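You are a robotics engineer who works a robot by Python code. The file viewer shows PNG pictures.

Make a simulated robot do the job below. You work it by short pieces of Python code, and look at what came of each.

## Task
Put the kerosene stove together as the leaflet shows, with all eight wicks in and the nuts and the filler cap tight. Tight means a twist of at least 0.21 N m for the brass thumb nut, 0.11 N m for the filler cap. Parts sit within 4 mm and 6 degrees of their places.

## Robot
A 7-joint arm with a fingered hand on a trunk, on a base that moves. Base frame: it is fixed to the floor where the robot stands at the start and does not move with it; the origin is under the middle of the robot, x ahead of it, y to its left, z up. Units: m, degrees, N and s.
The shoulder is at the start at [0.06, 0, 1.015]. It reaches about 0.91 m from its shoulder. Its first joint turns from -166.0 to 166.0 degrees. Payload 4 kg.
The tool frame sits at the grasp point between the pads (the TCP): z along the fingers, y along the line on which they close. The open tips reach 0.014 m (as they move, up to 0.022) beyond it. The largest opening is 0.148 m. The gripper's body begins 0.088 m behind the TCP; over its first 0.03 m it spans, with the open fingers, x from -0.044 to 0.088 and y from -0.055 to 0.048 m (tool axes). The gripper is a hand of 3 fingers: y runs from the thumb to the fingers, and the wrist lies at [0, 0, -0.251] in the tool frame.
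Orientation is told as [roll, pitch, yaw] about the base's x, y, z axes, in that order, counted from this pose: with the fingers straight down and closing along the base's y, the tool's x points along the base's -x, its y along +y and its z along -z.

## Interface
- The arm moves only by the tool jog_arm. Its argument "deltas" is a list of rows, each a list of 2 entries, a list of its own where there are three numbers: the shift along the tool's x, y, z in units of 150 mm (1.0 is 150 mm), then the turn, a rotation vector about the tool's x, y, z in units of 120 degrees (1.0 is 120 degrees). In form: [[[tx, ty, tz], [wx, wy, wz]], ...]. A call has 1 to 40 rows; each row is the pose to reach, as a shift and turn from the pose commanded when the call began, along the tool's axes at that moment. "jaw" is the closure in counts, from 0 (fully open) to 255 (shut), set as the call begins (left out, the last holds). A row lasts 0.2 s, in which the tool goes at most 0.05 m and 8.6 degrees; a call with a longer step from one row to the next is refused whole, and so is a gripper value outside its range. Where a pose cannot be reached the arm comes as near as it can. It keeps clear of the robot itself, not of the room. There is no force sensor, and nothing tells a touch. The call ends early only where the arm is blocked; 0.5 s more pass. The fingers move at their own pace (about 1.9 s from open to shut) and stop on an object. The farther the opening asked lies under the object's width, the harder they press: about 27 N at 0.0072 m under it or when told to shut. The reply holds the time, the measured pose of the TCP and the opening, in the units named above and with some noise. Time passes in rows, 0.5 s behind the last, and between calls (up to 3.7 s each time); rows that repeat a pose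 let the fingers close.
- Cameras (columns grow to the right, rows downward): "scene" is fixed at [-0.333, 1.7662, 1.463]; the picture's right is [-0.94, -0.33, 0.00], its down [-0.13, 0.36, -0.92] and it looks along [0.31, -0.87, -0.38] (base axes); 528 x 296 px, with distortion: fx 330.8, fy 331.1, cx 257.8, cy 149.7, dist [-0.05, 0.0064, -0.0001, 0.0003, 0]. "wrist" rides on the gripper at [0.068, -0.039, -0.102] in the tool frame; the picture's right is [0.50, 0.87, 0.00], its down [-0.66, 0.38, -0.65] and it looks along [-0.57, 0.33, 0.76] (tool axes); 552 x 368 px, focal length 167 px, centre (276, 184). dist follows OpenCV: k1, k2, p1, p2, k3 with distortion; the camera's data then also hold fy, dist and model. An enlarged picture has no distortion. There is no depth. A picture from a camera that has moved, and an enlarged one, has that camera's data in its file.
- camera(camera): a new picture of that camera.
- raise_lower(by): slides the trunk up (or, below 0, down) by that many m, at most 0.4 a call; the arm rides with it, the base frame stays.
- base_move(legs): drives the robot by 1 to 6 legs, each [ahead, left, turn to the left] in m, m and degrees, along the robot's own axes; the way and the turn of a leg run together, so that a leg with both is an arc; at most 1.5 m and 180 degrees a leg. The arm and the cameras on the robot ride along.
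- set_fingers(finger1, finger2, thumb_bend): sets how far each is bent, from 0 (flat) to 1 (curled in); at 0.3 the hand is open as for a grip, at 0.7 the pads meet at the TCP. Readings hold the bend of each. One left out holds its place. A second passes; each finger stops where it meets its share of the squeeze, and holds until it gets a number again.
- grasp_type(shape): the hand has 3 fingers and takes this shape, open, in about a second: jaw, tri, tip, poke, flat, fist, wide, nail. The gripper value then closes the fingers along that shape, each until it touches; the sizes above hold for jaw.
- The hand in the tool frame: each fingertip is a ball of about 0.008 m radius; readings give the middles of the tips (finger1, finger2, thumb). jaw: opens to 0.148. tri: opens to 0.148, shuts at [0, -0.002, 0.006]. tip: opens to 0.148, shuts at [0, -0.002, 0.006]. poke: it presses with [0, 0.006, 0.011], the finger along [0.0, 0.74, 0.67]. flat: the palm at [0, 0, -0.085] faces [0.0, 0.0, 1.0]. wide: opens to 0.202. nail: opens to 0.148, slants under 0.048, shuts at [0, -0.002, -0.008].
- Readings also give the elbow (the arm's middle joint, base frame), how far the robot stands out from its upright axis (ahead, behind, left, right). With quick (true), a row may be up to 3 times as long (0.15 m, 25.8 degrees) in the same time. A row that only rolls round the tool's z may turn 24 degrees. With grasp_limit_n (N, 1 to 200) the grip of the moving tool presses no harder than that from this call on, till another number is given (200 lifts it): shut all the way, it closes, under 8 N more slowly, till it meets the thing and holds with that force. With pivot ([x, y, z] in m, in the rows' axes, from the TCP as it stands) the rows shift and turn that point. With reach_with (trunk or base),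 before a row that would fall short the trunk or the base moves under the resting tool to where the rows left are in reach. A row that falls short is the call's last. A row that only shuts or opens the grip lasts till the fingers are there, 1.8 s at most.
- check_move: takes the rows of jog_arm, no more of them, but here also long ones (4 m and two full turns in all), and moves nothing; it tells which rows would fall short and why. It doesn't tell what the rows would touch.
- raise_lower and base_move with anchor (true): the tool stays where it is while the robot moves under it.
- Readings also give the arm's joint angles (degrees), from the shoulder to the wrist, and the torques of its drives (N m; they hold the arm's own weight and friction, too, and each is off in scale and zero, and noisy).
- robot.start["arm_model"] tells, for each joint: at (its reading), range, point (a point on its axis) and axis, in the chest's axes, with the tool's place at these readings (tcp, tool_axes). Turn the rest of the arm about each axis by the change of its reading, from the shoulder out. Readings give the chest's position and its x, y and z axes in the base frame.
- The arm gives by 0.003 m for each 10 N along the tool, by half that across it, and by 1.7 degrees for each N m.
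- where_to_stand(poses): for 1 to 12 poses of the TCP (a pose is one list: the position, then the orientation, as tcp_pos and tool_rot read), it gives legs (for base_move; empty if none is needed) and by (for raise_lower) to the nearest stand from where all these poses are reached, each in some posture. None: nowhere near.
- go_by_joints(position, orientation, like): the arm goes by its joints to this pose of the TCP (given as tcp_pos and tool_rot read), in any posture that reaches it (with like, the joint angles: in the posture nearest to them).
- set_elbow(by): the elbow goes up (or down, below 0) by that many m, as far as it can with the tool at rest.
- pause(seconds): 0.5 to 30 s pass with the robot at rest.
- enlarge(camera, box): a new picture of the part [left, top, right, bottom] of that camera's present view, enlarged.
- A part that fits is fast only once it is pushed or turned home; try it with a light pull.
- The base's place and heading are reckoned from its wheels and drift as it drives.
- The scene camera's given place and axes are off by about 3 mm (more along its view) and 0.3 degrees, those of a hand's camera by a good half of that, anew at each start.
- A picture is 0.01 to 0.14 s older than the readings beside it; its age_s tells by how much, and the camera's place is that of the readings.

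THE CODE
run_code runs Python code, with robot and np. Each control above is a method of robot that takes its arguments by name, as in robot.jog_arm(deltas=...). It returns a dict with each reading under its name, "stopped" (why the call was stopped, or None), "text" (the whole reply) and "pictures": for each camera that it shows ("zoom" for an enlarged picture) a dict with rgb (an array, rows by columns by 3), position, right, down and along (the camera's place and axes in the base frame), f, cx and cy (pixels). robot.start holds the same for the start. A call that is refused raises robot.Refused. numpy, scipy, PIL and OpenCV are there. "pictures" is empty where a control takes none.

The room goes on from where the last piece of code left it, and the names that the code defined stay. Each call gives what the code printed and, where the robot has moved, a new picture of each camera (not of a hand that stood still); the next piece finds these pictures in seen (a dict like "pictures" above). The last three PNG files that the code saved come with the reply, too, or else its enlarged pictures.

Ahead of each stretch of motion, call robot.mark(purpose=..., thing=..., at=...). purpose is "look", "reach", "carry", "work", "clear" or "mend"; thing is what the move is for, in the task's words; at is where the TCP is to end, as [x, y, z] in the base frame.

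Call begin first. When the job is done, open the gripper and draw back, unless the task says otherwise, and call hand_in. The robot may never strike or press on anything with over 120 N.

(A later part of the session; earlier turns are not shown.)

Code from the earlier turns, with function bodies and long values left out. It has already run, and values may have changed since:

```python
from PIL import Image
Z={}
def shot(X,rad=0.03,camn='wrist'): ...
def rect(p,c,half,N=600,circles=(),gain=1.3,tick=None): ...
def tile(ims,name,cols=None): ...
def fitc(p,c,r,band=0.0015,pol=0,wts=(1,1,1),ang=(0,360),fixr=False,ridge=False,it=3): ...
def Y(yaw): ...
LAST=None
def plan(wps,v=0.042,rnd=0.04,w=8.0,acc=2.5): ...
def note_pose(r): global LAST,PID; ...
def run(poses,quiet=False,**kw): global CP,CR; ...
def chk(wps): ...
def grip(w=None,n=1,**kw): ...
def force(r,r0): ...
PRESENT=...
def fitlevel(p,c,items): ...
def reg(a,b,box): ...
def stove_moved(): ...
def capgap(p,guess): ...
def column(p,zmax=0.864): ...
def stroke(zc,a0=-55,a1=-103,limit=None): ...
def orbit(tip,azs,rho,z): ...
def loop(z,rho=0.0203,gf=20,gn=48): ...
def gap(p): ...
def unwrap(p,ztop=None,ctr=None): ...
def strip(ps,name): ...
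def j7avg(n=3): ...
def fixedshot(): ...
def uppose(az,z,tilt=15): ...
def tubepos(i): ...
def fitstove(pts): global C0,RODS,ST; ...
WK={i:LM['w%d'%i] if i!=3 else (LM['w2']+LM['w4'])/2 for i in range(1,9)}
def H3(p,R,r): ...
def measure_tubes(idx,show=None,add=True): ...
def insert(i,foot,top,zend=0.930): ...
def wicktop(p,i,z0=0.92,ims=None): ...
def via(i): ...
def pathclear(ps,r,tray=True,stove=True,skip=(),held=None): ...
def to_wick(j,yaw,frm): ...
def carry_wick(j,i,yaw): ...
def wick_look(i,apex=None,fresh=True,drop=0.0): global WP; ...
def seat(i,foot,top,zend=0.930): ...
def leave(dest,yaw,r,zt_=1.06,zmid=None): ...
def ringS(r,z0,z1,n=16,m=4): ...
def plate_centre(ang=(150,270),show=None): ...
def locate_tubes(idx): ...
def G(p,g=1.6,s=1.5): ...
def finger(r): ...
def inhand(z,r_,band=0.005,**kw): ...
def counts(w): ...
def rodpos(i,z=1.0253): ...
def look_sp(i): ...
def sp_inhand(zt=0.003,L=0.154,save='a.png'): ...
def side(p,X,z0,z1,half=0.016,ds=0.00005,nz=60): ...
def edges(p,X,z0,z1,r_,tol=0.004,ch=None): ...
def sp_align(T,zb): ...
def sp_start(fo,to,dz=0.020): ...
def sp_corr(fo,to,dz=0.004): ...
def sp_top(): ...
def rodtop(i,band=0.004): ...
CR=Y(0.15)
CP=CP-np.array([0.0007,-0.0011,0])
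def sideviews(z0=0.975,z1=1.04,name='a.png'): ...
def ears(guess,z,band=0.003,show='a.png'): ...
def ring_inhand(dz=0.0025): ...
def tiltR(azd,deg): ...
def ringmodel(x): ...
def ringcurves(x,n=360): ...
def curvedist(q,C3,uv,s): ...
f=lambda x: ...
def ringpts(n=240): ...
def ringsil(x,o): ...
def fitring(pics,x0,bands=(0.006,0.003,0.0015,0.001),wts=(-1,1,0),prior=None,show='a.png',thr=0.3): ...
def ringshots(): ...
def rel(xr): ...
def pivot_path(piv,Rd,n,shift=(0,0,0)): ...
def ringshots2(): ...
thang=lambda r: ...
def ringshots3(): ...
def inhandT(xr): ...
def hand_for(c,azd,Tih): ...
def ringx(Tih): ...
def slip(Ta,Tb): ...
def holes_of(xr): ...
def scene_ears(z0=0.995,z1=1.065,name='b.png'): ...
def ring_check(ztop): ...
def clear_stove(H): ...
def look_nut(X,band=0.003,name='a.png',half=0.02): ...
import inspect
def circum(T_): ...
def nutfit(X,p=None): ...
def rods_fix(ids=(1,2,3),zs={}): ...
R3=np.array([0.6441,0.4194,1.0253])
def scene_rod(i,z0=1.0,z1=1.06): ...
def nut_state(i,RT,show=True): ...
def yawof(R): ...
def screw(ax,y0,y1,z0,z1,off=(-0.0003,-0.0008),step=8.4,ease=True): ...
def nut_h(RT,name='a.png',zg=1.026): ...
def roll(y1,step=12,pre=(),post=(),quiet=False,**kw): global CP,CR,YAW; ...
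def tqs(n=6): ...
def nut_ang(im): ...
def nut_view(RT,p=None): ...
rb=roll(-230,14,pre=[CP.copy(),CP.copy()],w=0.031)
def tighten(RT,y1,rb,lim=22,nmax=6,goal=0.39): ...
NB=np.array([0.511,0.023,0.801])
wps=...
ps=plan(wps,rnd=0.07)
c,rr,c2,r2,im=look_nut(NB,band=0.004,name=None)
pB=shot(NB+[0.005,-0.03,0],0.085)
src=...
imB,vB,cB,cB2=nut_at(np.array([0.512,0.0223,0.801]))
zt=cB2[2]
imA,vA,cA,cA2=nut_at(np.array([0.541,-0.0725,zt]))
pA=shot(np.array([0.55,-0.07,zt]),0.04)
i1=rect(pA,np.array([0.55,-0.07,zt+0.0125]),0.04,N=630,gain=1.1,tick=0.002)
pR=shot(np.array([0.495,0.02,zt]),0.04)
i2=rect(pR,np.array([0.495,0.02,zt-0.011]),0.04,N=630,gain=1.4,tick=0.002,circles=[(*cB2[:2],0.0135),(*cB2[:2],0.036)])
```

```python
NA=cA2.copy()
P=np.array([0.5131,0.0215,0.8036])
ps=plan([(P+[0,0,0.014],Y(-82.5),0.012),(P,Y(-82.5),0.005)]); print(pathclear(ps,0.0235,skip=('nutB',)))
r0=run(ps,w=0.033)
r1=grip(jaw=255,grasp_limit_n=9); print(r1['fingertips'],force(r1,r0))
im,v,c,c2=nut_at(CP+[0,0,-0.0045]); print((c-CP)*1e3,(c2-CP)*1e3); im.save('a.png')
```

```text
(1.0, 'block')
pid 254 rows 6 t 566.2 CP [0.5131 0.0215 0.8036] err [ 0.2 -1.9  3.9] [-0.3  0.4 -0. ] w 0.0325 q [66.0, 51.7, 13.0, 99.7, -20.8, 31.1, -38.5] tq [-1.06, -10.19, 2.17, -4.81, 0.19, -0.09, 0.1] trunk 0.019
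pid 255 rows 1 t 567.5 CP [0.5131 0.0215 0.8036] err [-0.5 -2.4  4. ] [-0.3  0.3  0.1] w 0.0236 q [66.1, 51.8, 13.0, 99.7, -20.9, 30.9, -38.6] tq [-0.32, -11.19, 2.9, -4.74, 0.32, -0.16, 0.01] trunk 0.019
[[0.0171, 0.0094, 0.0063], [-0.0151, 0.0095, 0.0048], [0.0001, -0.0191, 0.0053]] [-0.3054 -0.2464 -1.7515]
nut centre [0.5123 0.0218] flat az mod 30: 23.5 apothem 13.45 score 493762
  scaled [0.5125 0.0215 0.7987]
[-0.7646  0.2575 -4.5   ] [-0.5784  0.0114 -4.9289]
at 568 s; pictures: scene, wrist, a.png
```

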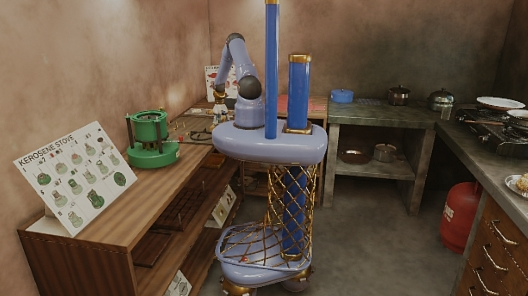

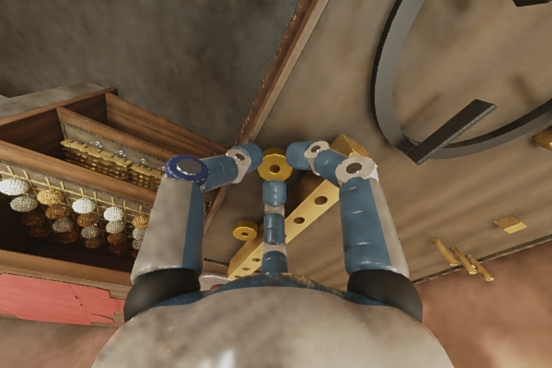

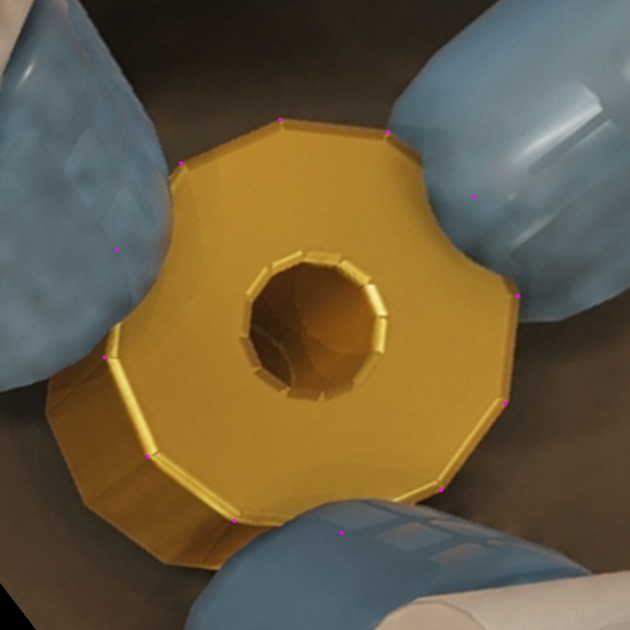

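```python
imA,vA,cA,cA2=nut_at(np.array([0.5405,-0.073,0.7987])); Z['nutA2']=shot(np.array([0.55,-0.07,0.80]),0.04)
PRESENT.pop('nutB')
robot.mark(purpose='carry',thing='second brass thumb nut',at=(rodpos(2)+[0,0,0.007]).tolist())
r=run(plan([(CP+[0,0,0.03],CR,0.012)]))
im,v,c,c2=nut_at(CP+[0,0,-0.0049]); print((c-CP)*1e3,(c2-CP)*1e3); tile([im,imA],'a.png')
```

```text
nut centre [ 0.5408 -0.0733] flat az mod 30: 4.5 apothem 13.57 score 659140
  scaled [ 0.5404 -0.0724  0.7993]
pid 256 rows 5 t 569.0 CP [0.5131 0.0215 0.8336] err [ 0.2 -1.8  2.5] [-0.2  0.1 -0. ] w 0.0228 q [67.1, 47.9, 14.3, 100.7, -19.8, 33.8, -39.4] tq [-0.17, -11.49, 2.29, -6.23, 0.19, 0.19, 0.08] trunk 0.019
nut centre [0.5126 0.0218] flat az mod 30: 23.7 apothem 13.19 score 389822
  scaled [0.5137 0.0204 0.8262]
[-0.499   0.3441 -4.9   ] [ 0.6073 -1.1083 -7.444 ]
at 569 s; pictures: scene, wrist, a.png
```

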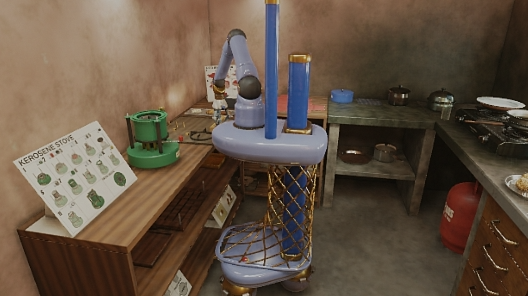

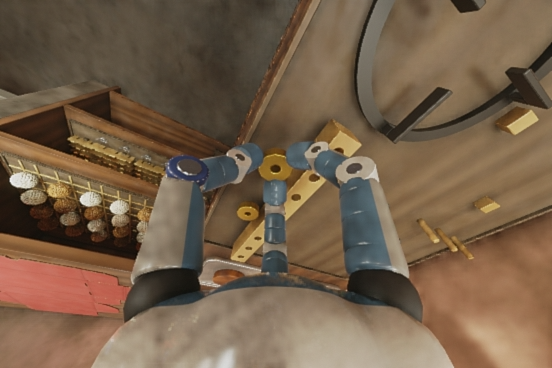

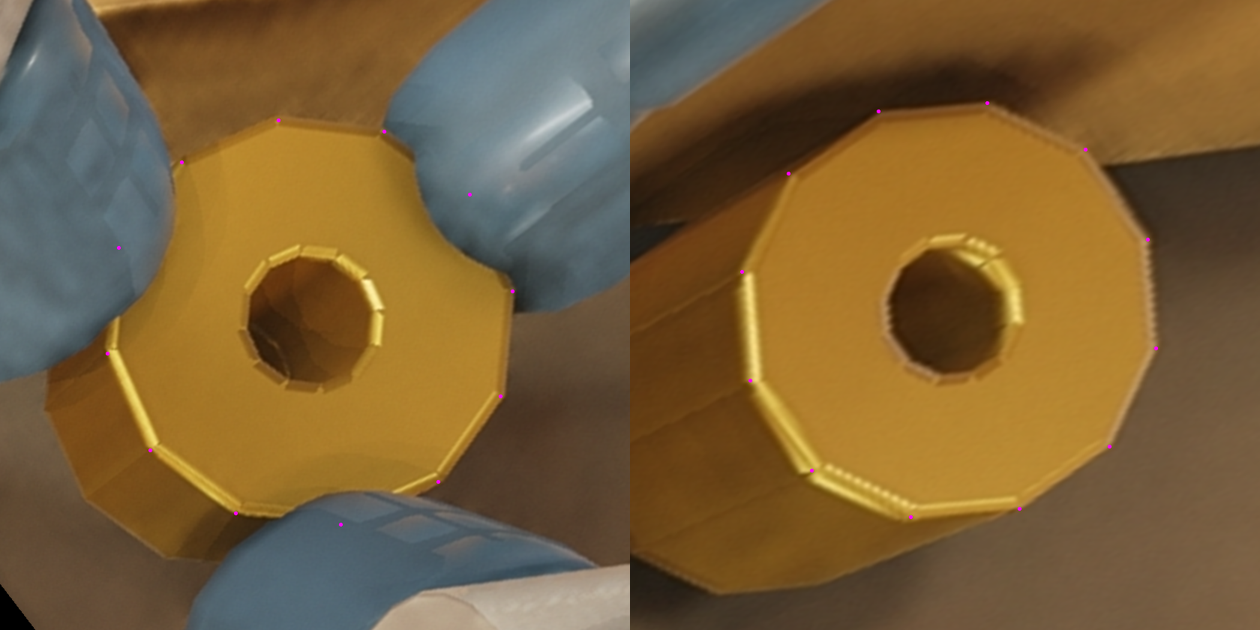

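```python
im,v,c,c2=nut_at(CP+[0,0,-0.0049]); print((c-CP)*1e3,(c2-CP)*1e3,LAST['fingertips'])
s_=shot(CP,0.025,'scene'); I,s,z,e=side(s_,CP,0.80,0.86,half=0.03,ds=0.0001,nz=600); im2=Image.fromarray(np.clip(I*1.6,0,255).astype(np.uint8))
pz=shot(CP+[0,0,-0.005],0.016)
tile([im,im2,Image.fromarray(pz['rgb']).resize((828,552))],'a.png')
```

```text
nut centre [0.5126 0.0218] flat az mod 30: 23.9 apothem 13.18 score 384416
  scaled [0.5137 0.0203 0.8261]
[-0.5204  0.3329 -4.9   ] [ 0.628  -1.1759 -7.5422] [[0.0171, 0.0094, 0.0063], [-0.0152, 0.0091, 0.0057], [0.0001, -0.0191, 0.0053]]
at 569 s; pictures: none, as the robot has not moved
```

View a.png

```text
The path a.png is not an absolute path, it should start with `/`. Maybe you meant /a.png?
```

```python
W=Image.new('RGB',(630+600+828,630)); W.paste(im,(0,0)); W.paste(im2,(630,0)); W.paste(Image.fromarray(pz['rgb']).resize((828,552)),(1230,0)); W.save('c.png')
import os; print(os.getcwd())
```

```text
/workdir/runs/start0
at 569 s; pictures: none, as the robot has not moved
```

View /workdir/runs/start0/c.png

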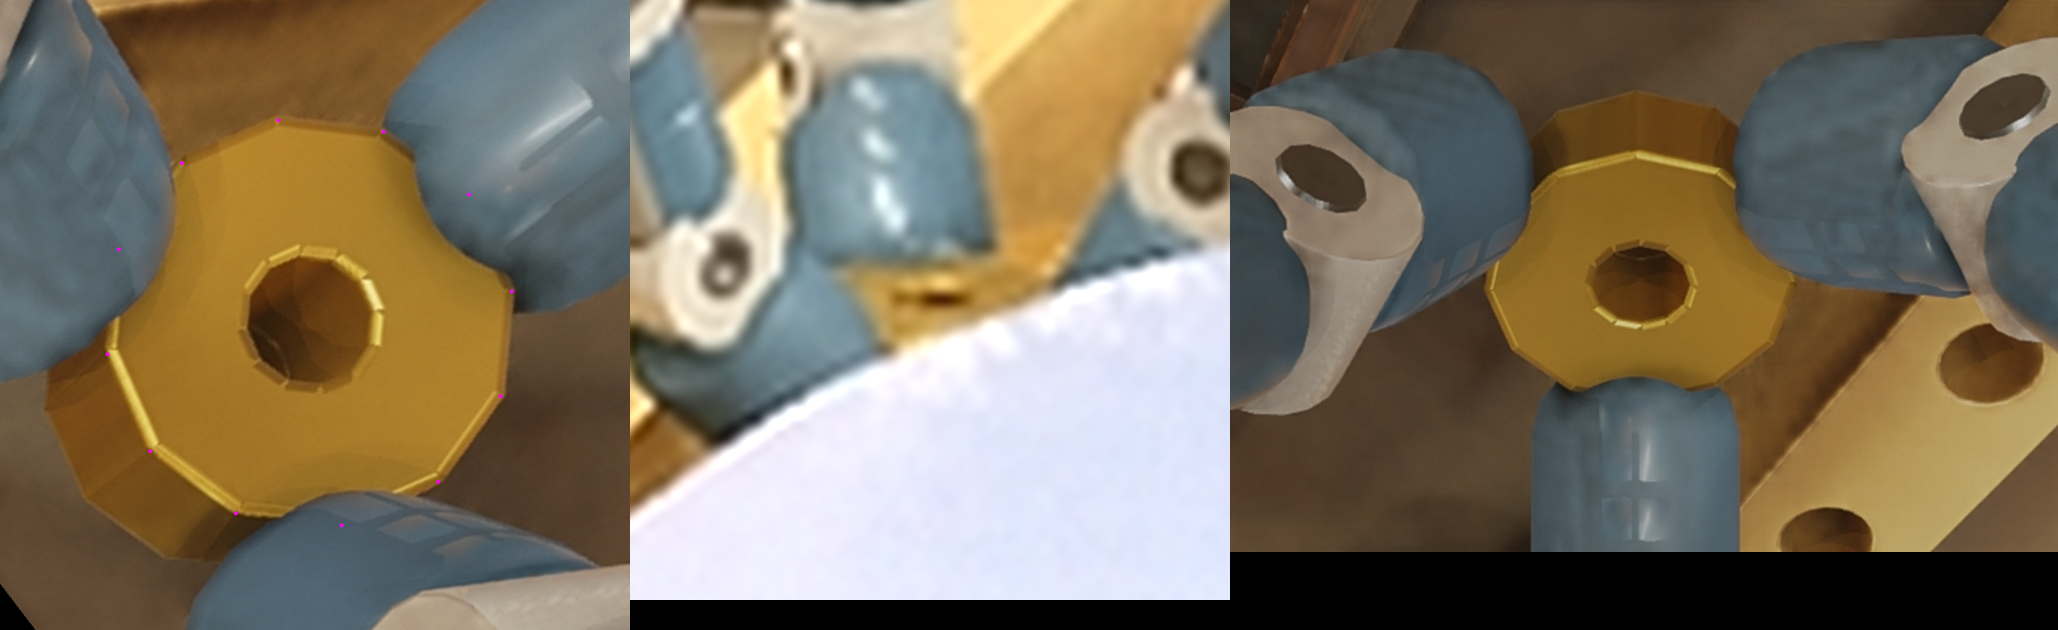

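```python
r=robot.pause(seconds=1.0); note_pose(r); print(r['width'],r['fingertips'])
im2,v,c,c2=nut_at(CP+[0,0,-0.0049]); print((c-CP)*1e3,(c2-CP)*1e3); tile([im,im2],'a.png')
```

```text
0.0228 [[0.0171, 0.0094, 0.0063], [-0.0152, 0.0091, 0.0057], [0.0001, -0.0191, 0.0053]]
nut centre [0.5125 0.022 ] flat az mod 30: 24.1 apothem 13.26 score 396576
  scaled [0.5134 0.0208 0.8267]
[-0.5861  0.4544 -4.9   ] [ 0.2618 -0.6588 -6.8534]
at 570 s; pictures: scene, wrist, a.png
```

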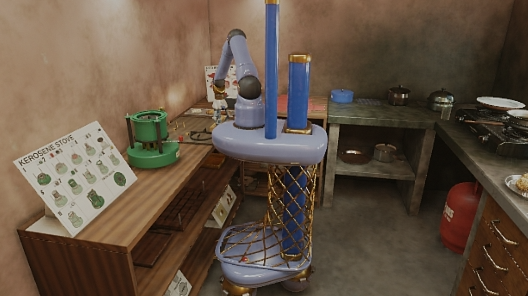

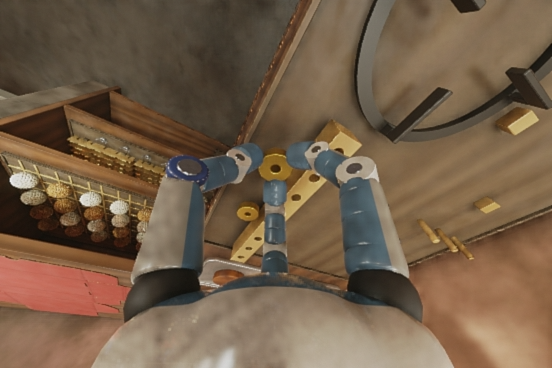

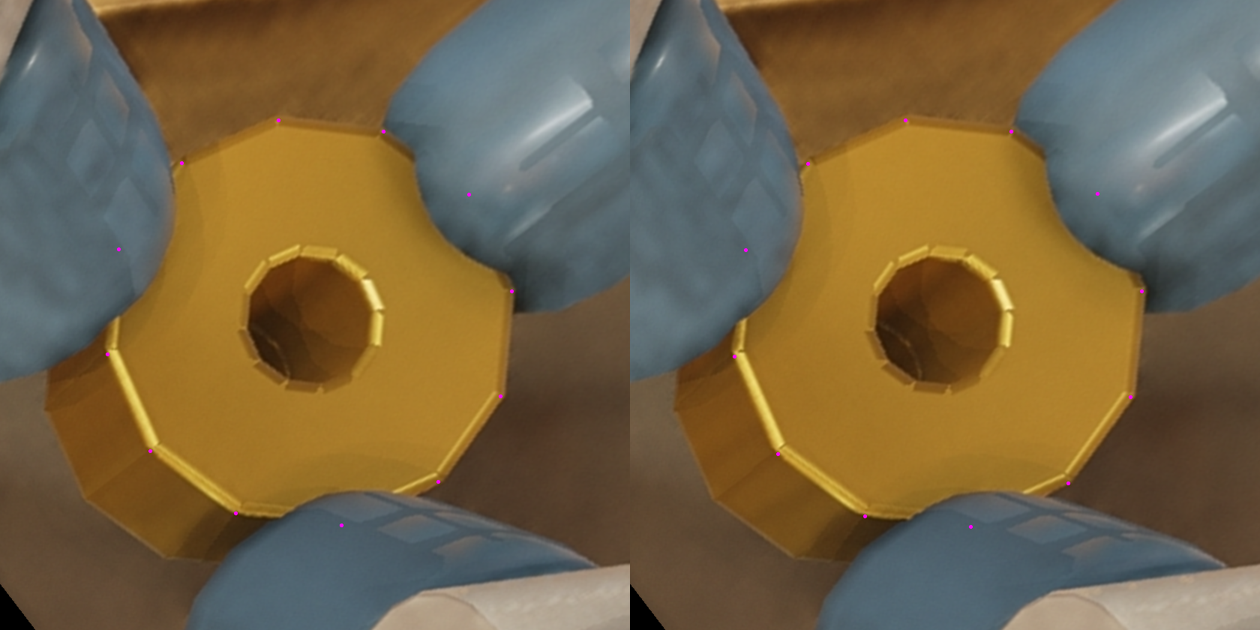

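```python
T=rodpos(2)+[0.0005,0.0,0.049]
wps=[(np.array([0.53,0.05,0.90]),Y(-65)),(np.array([0.575,0.22,1.03]),Y(10)),(np.array([0.575,0.42,1.09]),Y(85)),(T,Y(136))]
ps=plan(wps,rnd=0.07)
print(len(ps),pathclear(ps,0.019),chk(wps))
r0=run(ps); YAW=136.0
im,v,c,c2=nut_at(CP+[0,0,-0.0058]); print((c-CP)*1e3,(c2-CP)*1e3,r0['fingertips'])
cs,o,out=rods_fix()
pz=shot(CP+[0,0,-0.03],0.02); tile([im,Image.fromarray(pz['rgb']).resize((945,630))],'b.png')
```

```text
29 (16.2, 'block') every row is in reach
fingertips at the last pose, as now bent (base frame): [[0.571, 0.551, 1.069], [0.547, 0.574, 1.069], [0.578, 0.583, 1.069]]
pid 258 rows 29 t 576.2 CP [0.5647 0.5696 1.0743] err [ 0.3  0.6 -0.3] [-0.1  0.1  0.1] w 0.0227 q [36.8, 36.7, 77.7, 104.3, -38.0, 71.4, -165.1] tq [0.12, -7.23, 4.85, -6.9, 0.13, 0.11, 0.03] trunk 0.019
nut centre [0.5643 0.5695] flat az mod 30: 3.4 apothem 13.44 score 426181
  scaled [0.5639 0.5696 1.068 ]
[-0.3954 -0.0767 -5.8   ] [-0.7119  0.0019 -6.2527] [[0.0163, 0.0089, 0.0059], [-0.0161, 0.0096, 0.0061], [0.0, -0.0196, 0.0051]]
1 [0. 0. 0.] 0.003 0
2 [ 0.05 -0.18  0.  ] 0.00299 120
3 [0. 0. 0.] 0.003 0
at 576 s; pictures: scene, wrist, a.png, b.png
```

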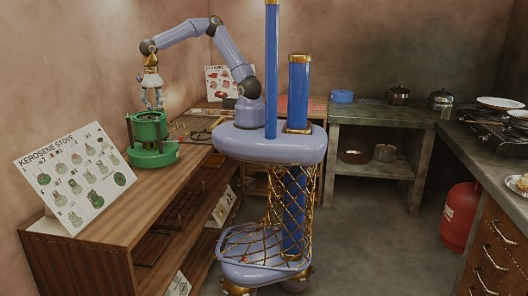

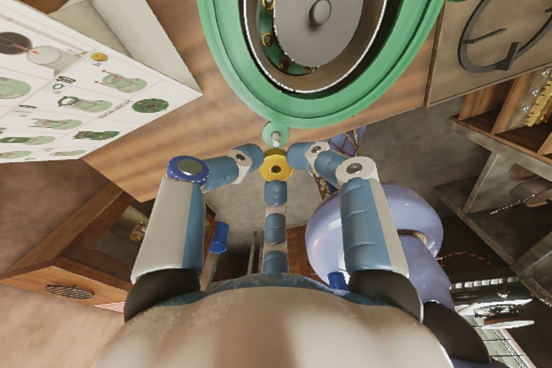

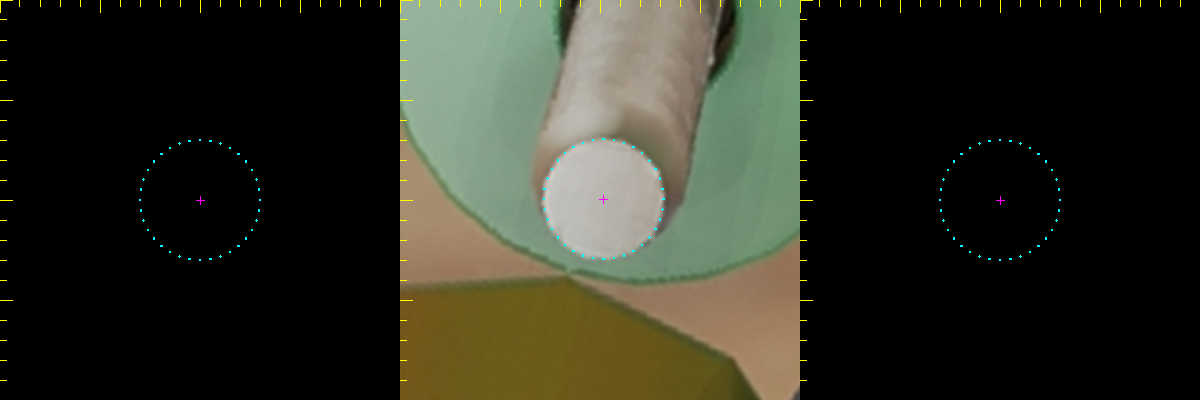

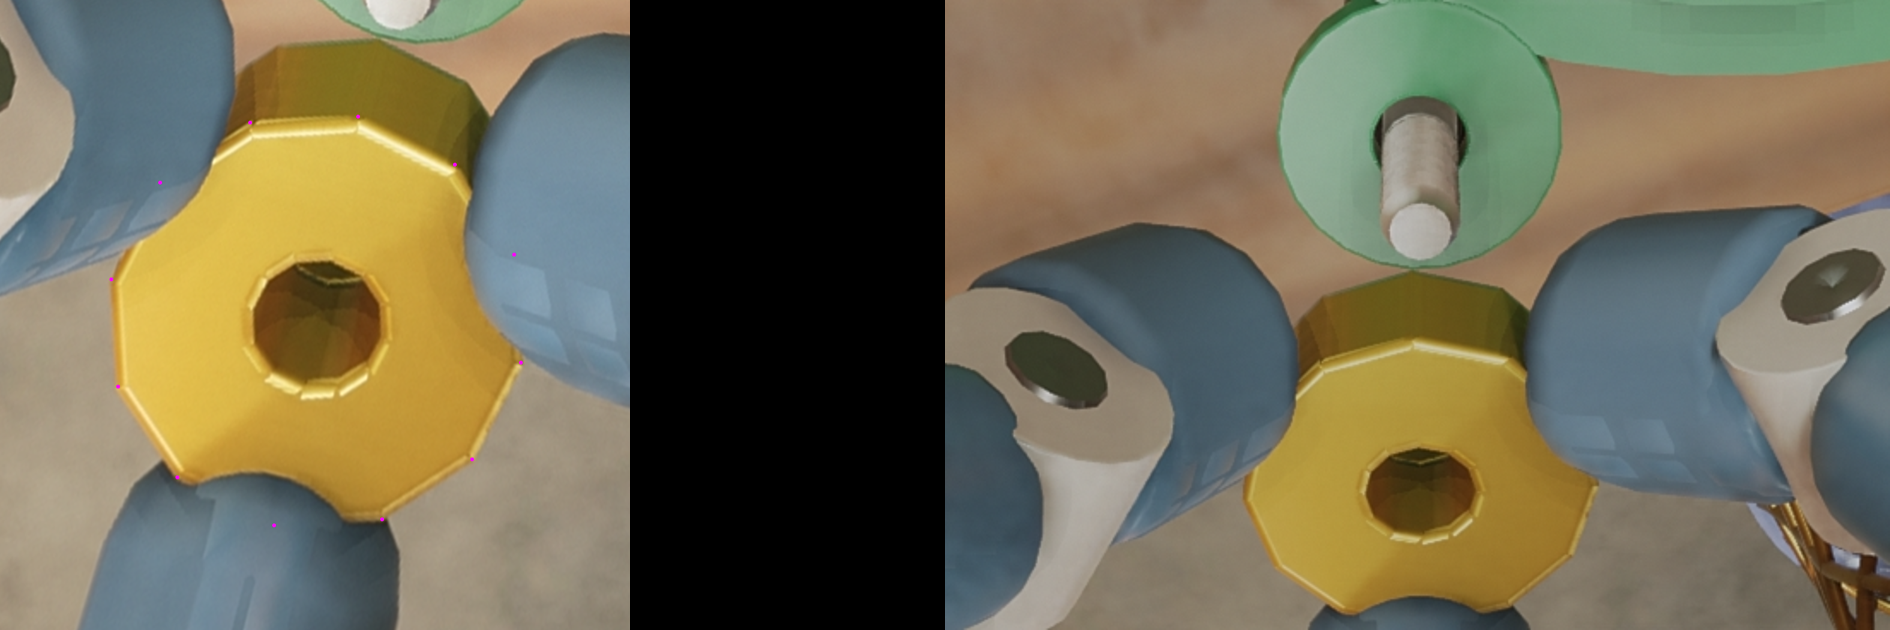

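```python
E=rodpos(2,1.0077); p2=shot(E,0.02); ce,re,e,n=fitc(p2,E,0.015,band=0.002,pol=-1); print('ear',ce,re,n)
R2=cs[2].copy(); P=np.array([R2[0]+0.0005,R2[1],1.0415]); print(R2,P)
rA=run(plan([(P+[0,0,0.008],CR,0.012),(P,CR,0.003)])); F=force(rA,r0); print(np.round(F,1))
im,v,c,c2=nut_at(CP+[0,0,-0.0058]); print((c-CP)*1e3,(c2-CP)*1e3)
if F[2]<3.5 and np.linalg.norm((c-CP)[:2]-[-0.0004,-0.0001])<0.0012:
    r=run(plan([(np.array([P[0],P[1],1.0314]),CR,0.003)])); print(np.round(force(r,rA),1),r['fingertips'])
p,c,im=nut_h(R2); scene_rod(2).save('b.png')
```

```text
ear [0.5656 0.5692 1.0077] 0.014583809330736917 105
[0.5642 0.5694 1.0253] [0.5647 0.5694 1.0415]
pid 259 rows 7 t 577.7 CP [0.5647 0.5694 1.0415] err [1.  0.2 0.3] [-0.1  0.1 -0. ] w 0.0225 q [35.1, 38.7, 74.6, 107.0, -40.8, 67.3, -163.3] tq [0.27, -7.8, 5.34, -6.41, 0.11, 0.06, 0.06] trunk 0.019
[-0.  -0.1 -0.5]
nut centre [0.5643 0.5694] flat az mod 30: 1.7 apothem 13.46 score 430942
  scaled [0.5641 0.5694 1.0354]
[-0.3853 -0.0118 -5.8   ] [-0.6079  0.0436 -6.1183]
pid 260 rows 5 t 578.9 CP [0.5647 0.5694 1.0314] err [-0.7 -0.1  0.8] [0. 0. 0.] w 0.022 q [34.6, 39.3, 73.7, 107.8, -41.7, 66.0, -162.6] tq [-0.49, -7.08, 4.5, -6.01, 0.07, 0.24, 0.09] trunk 0.019
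[0.3 0.4 2.5] [[0.0163, 0.0096, 0.0059], [-0.0162, 0.0099, 0.0064], [-0.0008, -0.0189, 0.0059]]
tip [0.565  0.5691 1.0253] 0.00297 120 mm of height per mm of shift 1.4
at 579 s; pictures: scene, wrist, a.png, b.png
```

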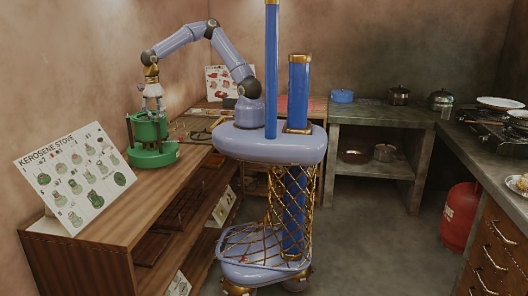

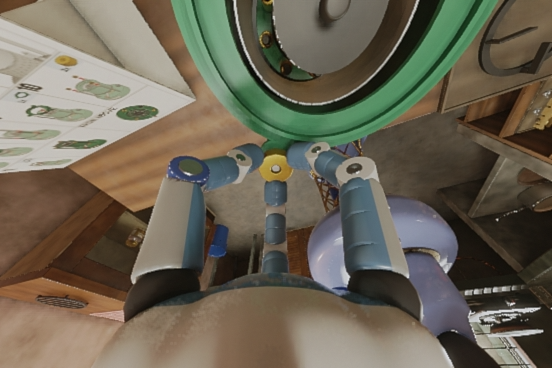

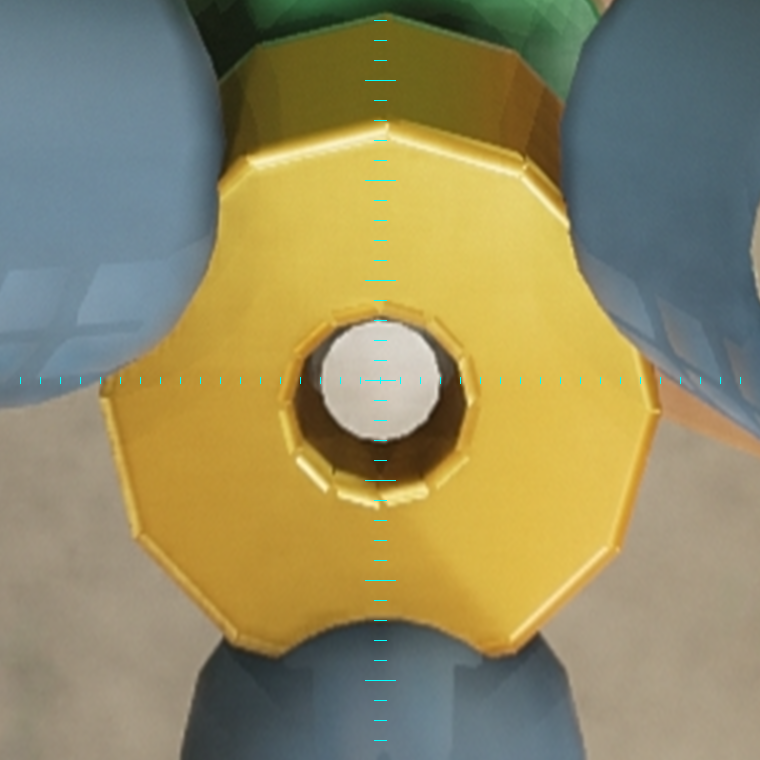

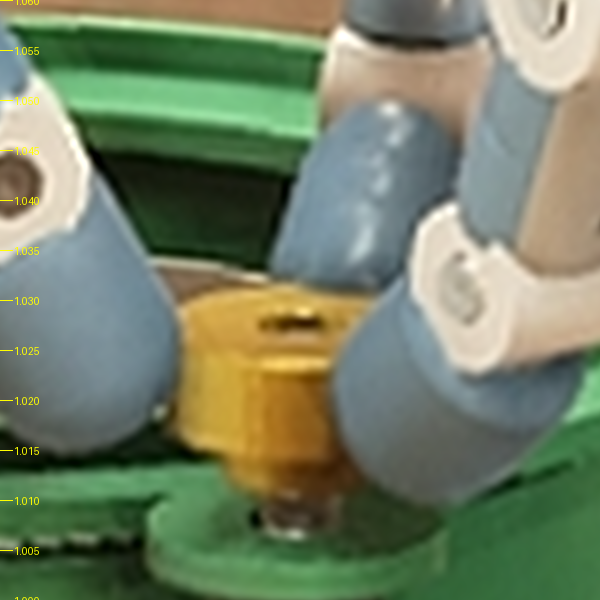

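```python
robot.mark(purpose='work',thing='second brass thumb nut',at=[0.5645,0.5694,1.0254])
r=roll(-229,12); print(r['fingertips'])
p,c,im1=nut_h(R2); nut_view(R2)
A2=np.array([0.5645,0.5694,1.0302])
r=roll(140,22,pre=[CP.copy(),A2+[0,0,0.0015]],post=[A2],w=0.034)
p,c,im2=nut_h(R2); nut_view(R2); tile([im1,im2],'a.png'); scene_rod(2).save('b.png')
```

```text
pid 261 rows 32 t 585.6 yaw -229 err [-0.  -1.3  1.2] [-0.3  0.2  0.2] w 0.0234 q [-20.2, 18.4, -1.2, 107.8, 0.3, 54.1, 166.5] tq [-0.53, -9.26, 1.69, -9.02, 0.45, 0.06, 0.08] [10.0, -360.0]
[[0.0158, 0.0095, 0.0052], [-0.0162, 0.0099, 0.0064], [-0.0006, -0.0186, 0.0053]]
tip [0.5641 0.57   1.0253] 0.00301 120 mm of height per mm of shift 1.39
nut centre [0.5618 0.5709] flat az mod 30: 1.1 apothem 13.99 score 430744
pid 262 rows 21 t 591.0 yaw 140 err [-1.1  0.7  1.4] [-0.4  0.3  0.3] w 0.0332 q [34.4, 40.0, 73.9, 107.6, -42.3, 66.8, -166.3] tq [-0.34, -8.3, 5.07, -6.8, 0.21, 0.08, 0.11] [360.0, -20.0]
tip [0.5645 0.5692 1.0253] 0.00299 120 mm of height per mm of shift 1.38
nut centre [0.562  0.5696] flat az mod 30: 1.0 apothem 13.91 score 749404
at 591 s; pictures: scene, wrist, a.png, b.png
```

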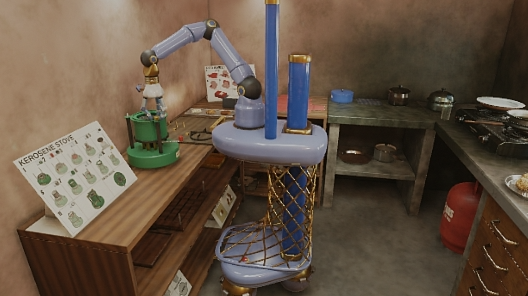

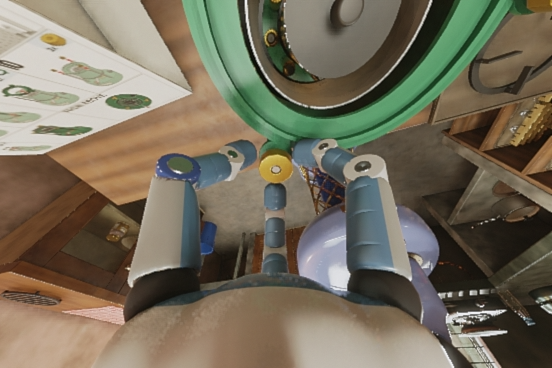

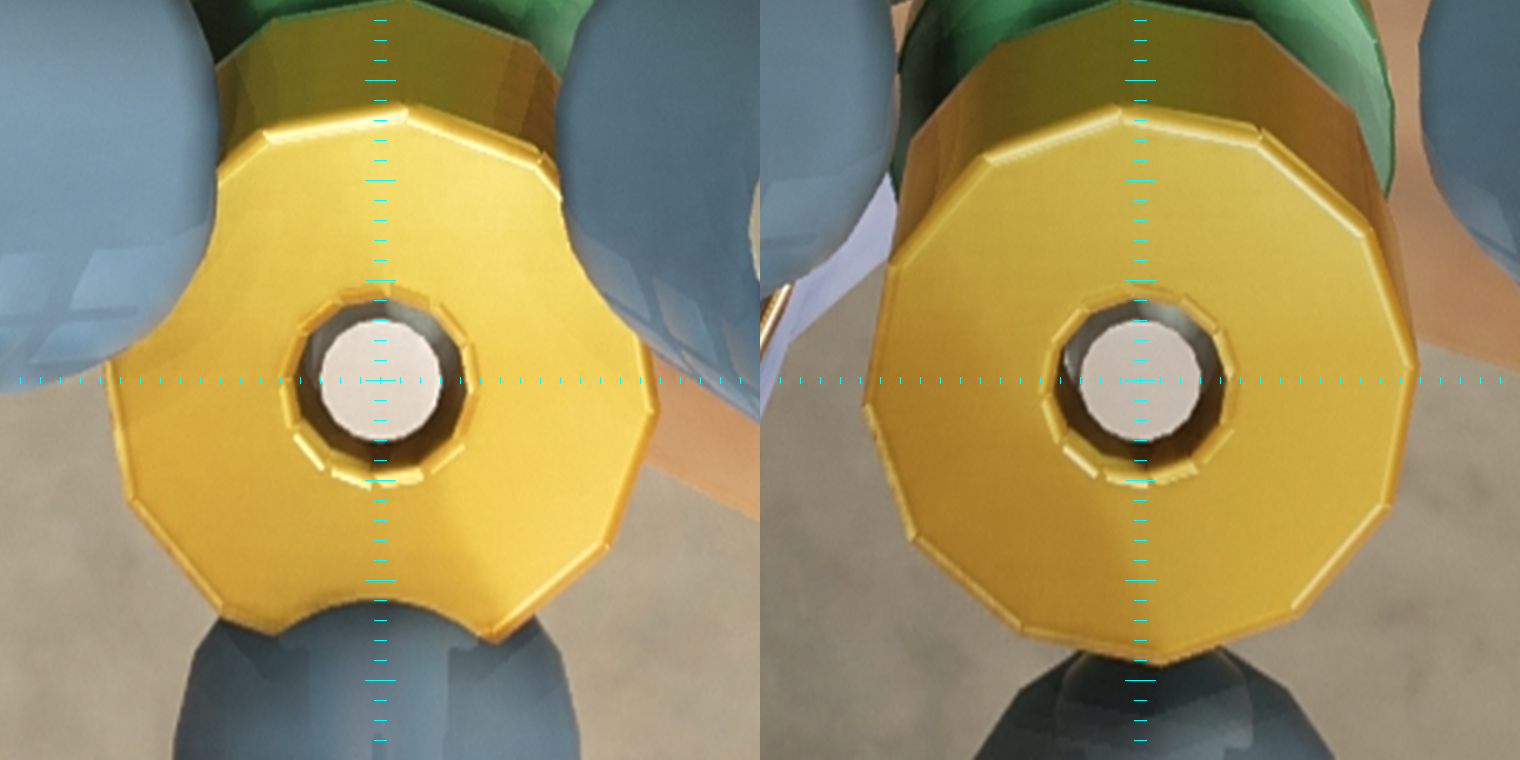

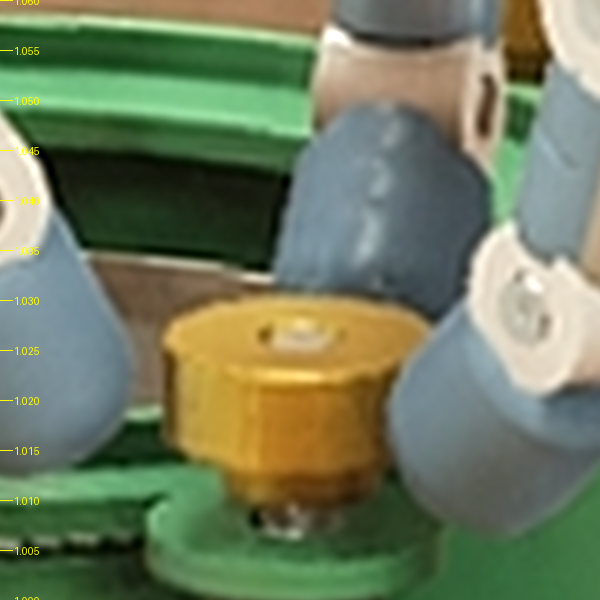

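```python
A2=np.array([0.5645,0.5694,1.0302])
ims=[]
for k in range(2):
    rg=grip(0.021,grasp_limit_n=8,quiet=True)
    r=roll(-229,12); print(r['fingertips'])
    r=roll(140,22,pre=[CP.copy(),A2+[0,0,0.0015]],post=[A2-[0,0,0.0003*k]],w=0.034)
    p,c,im=nut_h(R2); nut_view(R2); ims.append(im)
tile(ims,'a.png'); scene_rod(2).save('b.png')
```

```text
pid 264 rows 32 t 599.0 yaw -229 err [ 1.3 -1.2  0. ] [-0.   0.6  0.3] w 0.0263 q [-19.7, 18.7, -0.8, 107.7, 0.5, 54.0, 166.3] tq [0.1, -9.33, 1.41, -9.43, 0.18, 0.0, 0.06] [10.0, -360.0]
[[0.017, 0.0094, 0.0043], [-0.017, 0.0101, 0.0062], [0.0004, -0.0183, 0.0053]]
pid 265 rows 21 t 604.3 yaw 140 err [ 0.3 -0.5  0.9] [-0.1  0.1  0.3] w 0.0337 q [34.2, 39.3, 73.2, 107.9, -41.6, 65.9, -167.0] tq [-0.01, -7.88, 4.93, -6.32, 0.22, 0.06, 0.1] [360.0, -20.0]
tip [0.5642 0.5692 1.0253] 0.00299 114 mm of height per mm of shift 1.38
nut centre [0.5627 0.5695] flat az mod 30: 26.1 apothem 13.74 score 748200
pid 267 rows 32 t 612.1 yaw -229 err [-0.3 -0.1 -0.6] [-0.1  0.1 -0.3] w 0.024 q [-20.6, 18.4, -1.7, 108.0, 0.6, 53.7, 166.7] tq [1.33, -9.33, 0.34, -8.46, -0.11, -0.02, 0.09] [10.0, -360.0]
[[0.0177, 0.0097, 0.0057], [-0.0168, 0.0104, 0.006], [-0.0003, -0.0193, 0.0049]]
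pid 268 rows 21 t 617.5 yaw 140 err [-0.6 -0.3  0. ] [-0.2  0.1  0.3] w 0.0347 q [35.0, 40.7, 74.9, 108.0, -43.3, 66.9, -165.5] tq [-0.36, -8.15, 4.96, -6.41, 0.18, 0.05, 0.13] [360.0, -20.0]
tip [0.5646 0.5694 1.0253] 0.00299 104 mm of height per mm of shift 1.38
nut centre [0.564  0.5696] flat az mod 30: 20.7 apothem 13.63 score 751170
at 617 s; pictures: scene, wrist, a.png, b.png
```

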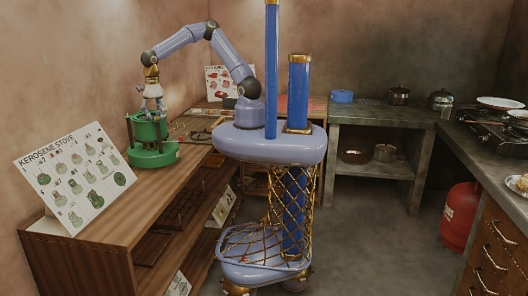

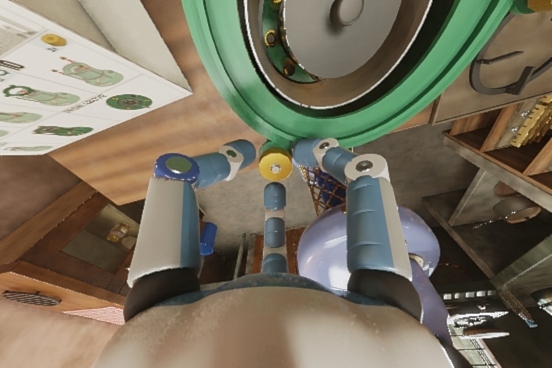

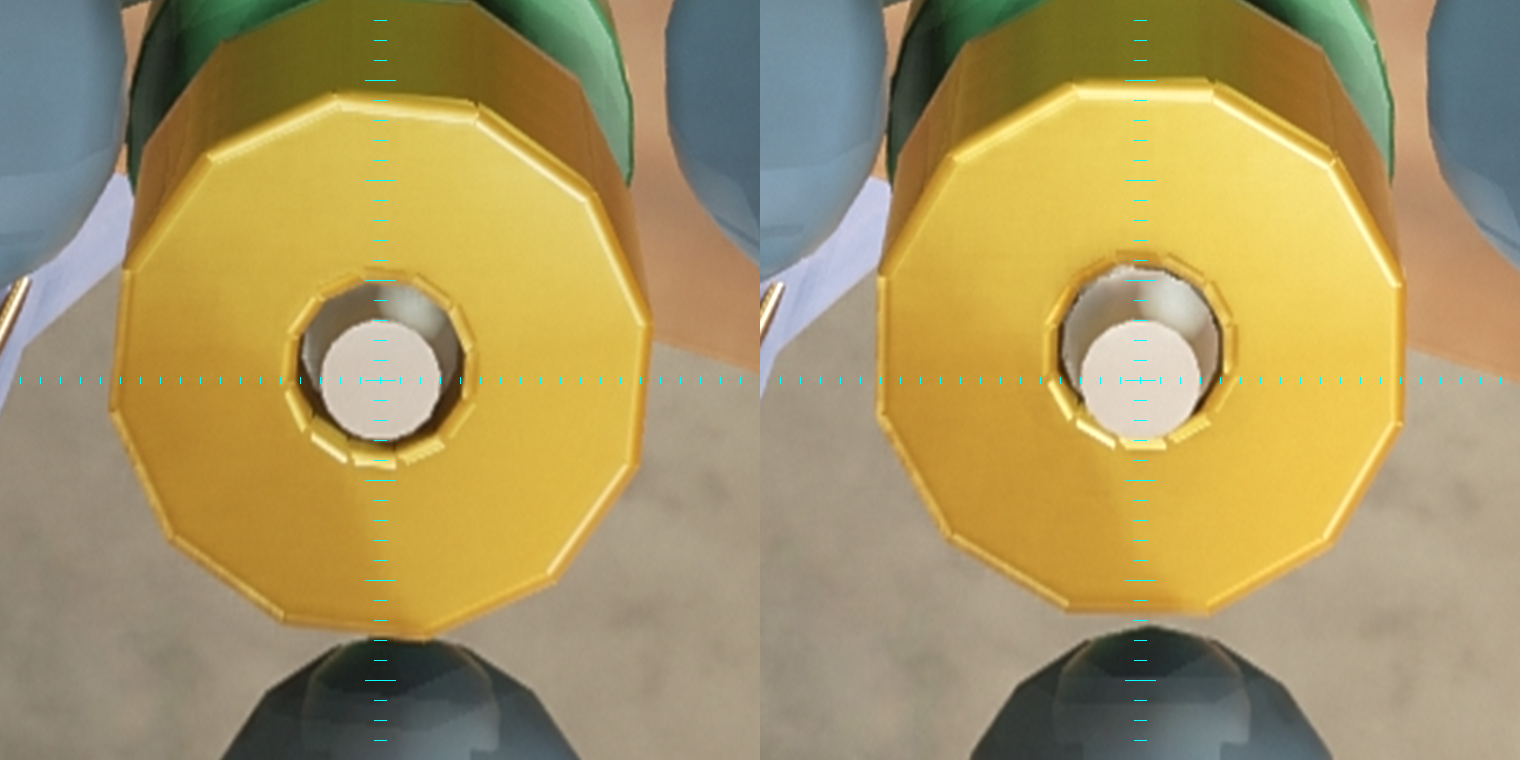

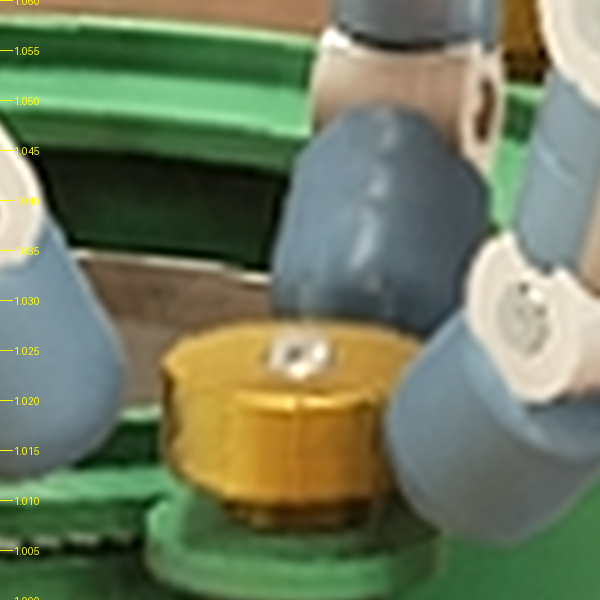

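```python
rg=grip(0.021,grasp_limit_n=8,quiet=True)
r=roll(-192,12); print(r['fingertips'])
im1,v=nut_view(R2)
A2=np.array([0.5645,0.5694,1.0253])
rb=roll(10,22,pre=[CP.copy(),A2+[0,0,0.006]],post=[A2+[0,0,0.003],A2],w=0.031)
im2,v=nut_view(R2); p,c,im=nut_h(R2); tile([im1,im2,im.resize((630,630))],'a.png'); scene_rod(2).save('b.png')
```

```text
pid 270 rows 29 t 625.0 yaw -192 err [-1.4 -0.3  0.5] [-0.2  0.4 -0.2] w 0.0274 q [-15.3, 18.6, 4.7, 108.0, -1.8, 53.8, 131.8] tq [-0.37, -8.69, 1.02, -7.96, 0.16, -0.04, 0.14] [50.0, -350.0]
[[0.0166, 0.0091, 0.0051], [-0.0163, 0.0098, 0.0053], [-0.0002, -0.019, 0.0048]]
nut centre [0.5644 0.5693] flat az mod 30: 25.6 apothem 13.37 score 368908
pid 271 rows 15 t 628.4 yaw 10 err [1.1 0.6 0.6] [-0.1  0.1  0.1] w 0.0302 q [17.0, 24.6, 44.9, 108.3, -21.0, 55.7, -53.8] tq [-0.31, -7.97, 2.79, -7.03, 0.13, 0.09, 0.07] [250.0, -150.0]
nut centre [0.5645 0.5678] flat az mod 30: 25.6 apothem 13.47 score 817963
tip [0.5645 0.5678 1.0253] 0.00299 114 mm of height per mm of shift 1.34
at 628 s; pictures: scene, wrist, a.png, b.png
```

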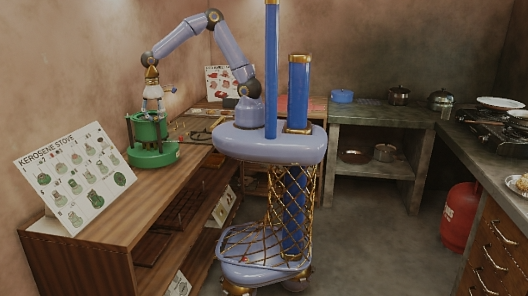

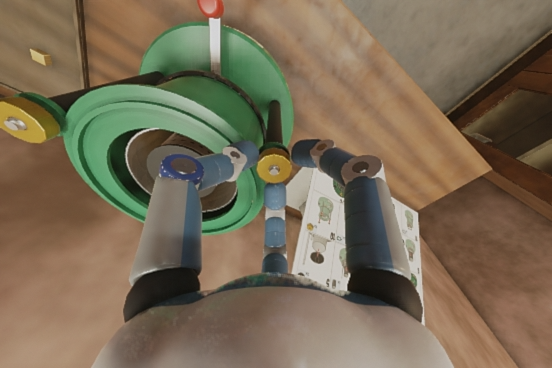

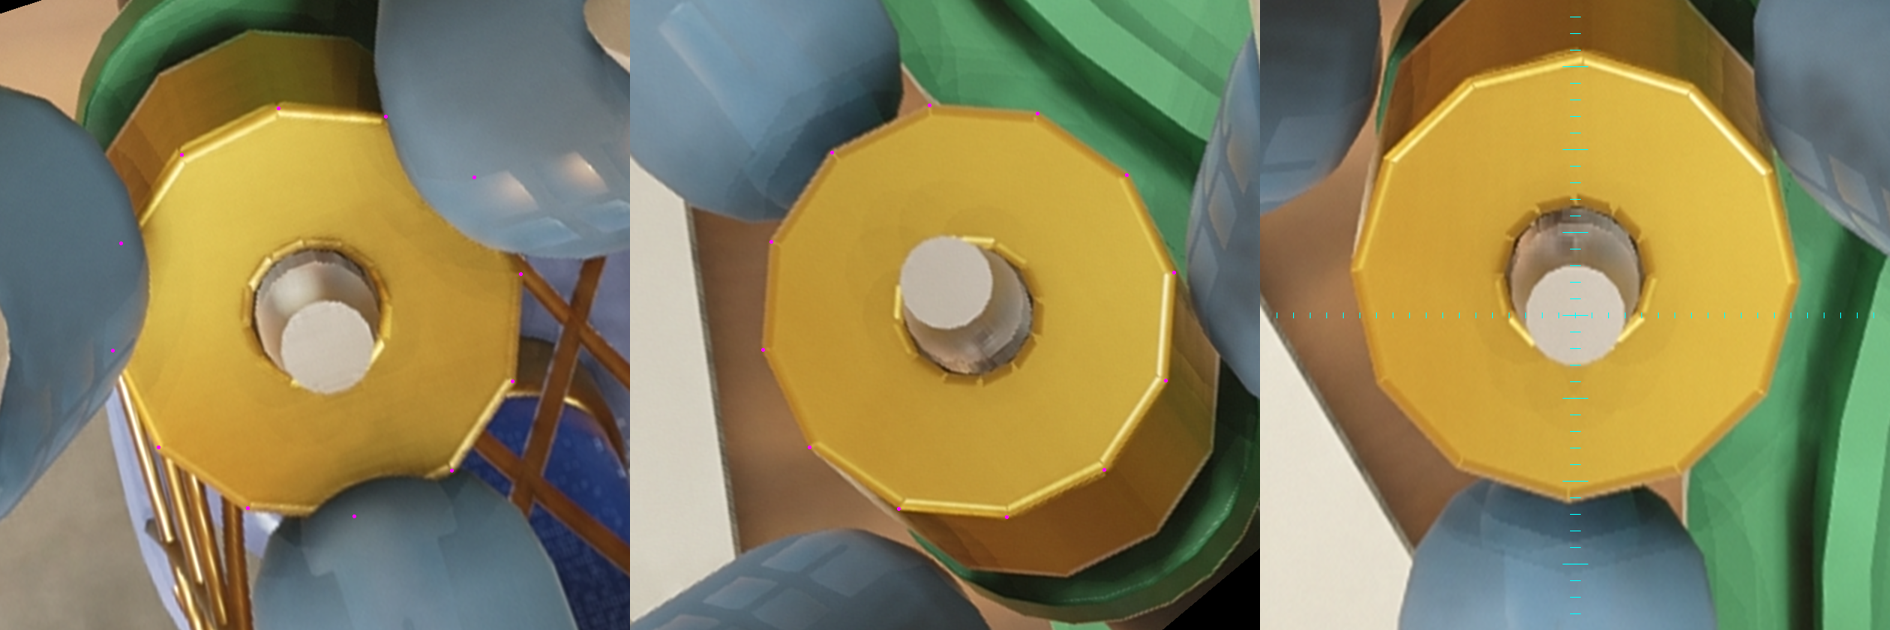

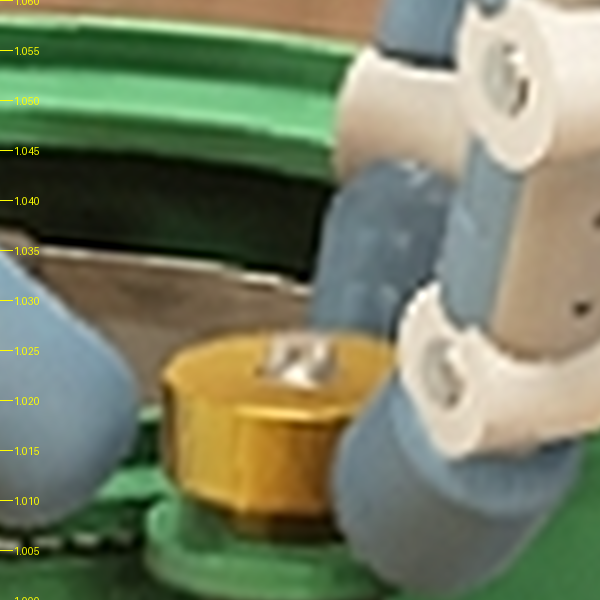

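```python
def tighten(RT,y1,rb,P=None,lim=22,nmax=2,goal=0.39):
    log=[]; pics=[]
    rg=run([(CP.copy() if P is None else np.array(P),CR)],jaw=255,grasp_limit_n=lim,quiet=True); print('grip',np.round(force(rg,rb),1),rg['fingertips'])
    r=roll(y1,6,quiet=True)
    for k in range(nmax+1):
        F=force(r,rb); j=r['joint torques'][6]; log.append(j); pics.append(shot(np.array([RT[0],RT[1],1.0253]),0.018)); print(r['clock'],'j7',j,'F',np.round(F,1),r['fingertips'],r['tcp_pos'])
        if (len(log)>1 and np.mean(log[-2:])>=goal) or np.hypot(F[0],F[1])>7 or (k>=1 and j<max(log)-0.09) or k==nmax: break
        r=robot.pause(seconds=0.5); note_pose(r)
    return log,pics
def show(RT,pics):
    ims=[nut_view(RT,p_)[0].resize((420,420)) for p_ in pics]; tile(ims,'a.png',cols=4)
A2=np.array([0.5645,0.5683,1.0253])
log,pics=tighten(R2,-16,rb,P=A2,nmax=1)
rb=roll(10,14,pre=[CP.copy(),CP.copy()],w=0.031); pics.append(shot(R2,0.018)); show(R2,pics)
```

```text
grip [ 0.2 -0.3 -1.4] [[0.0176, 0.0101, 0.0068], [-0.0175, 0.0099, 0.007], [0.0005, -0.0187, 0.007]]
630.7 j7 0.17 F [-0.6  1.1 -3.5] [[0.0156, 0.0087, 0.0053], [-0.0151, 0.0097, 0.0053], [0.0, -0.019, 0.0049]] [0.5637, 0.5688, 1.0247]
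631.2 j7 0.11 F [-1.   2.  -3.6] [[0.0158, 0.0099, 0.0055], [-0.0151, 0.0097, 0.0053], [0.0, -0.019, 0.0049]] [0.5639, 0.5687, 1.0245]
pid 275 rows 5 t 633.2 yaw 10 err [-0.1  0.4  2.1] [-0.2  0.3 -0.2] w 0.0318 q [16.5, 24.4, 44.0, 108.3, -20.4, 55.6, -54.3] tq [-0.63, -7.64, 2.96, -7.14, 0.09, 0.03, 0.09] [250.0, -150.0]
nut centre [0.5655 0.5679] flat az mod 30: 3.5 apothem 13.56 score 481619
nut centre [0.5654 0.568 ] flat az mod 30: 3.4 apothem 13.57 score 473346
nut centre [0.5641 0.5685] flat az mod 30: 3.4 apothem 13.47 score 834403
at 633 s; pictures: scene, wrist, a.png
```

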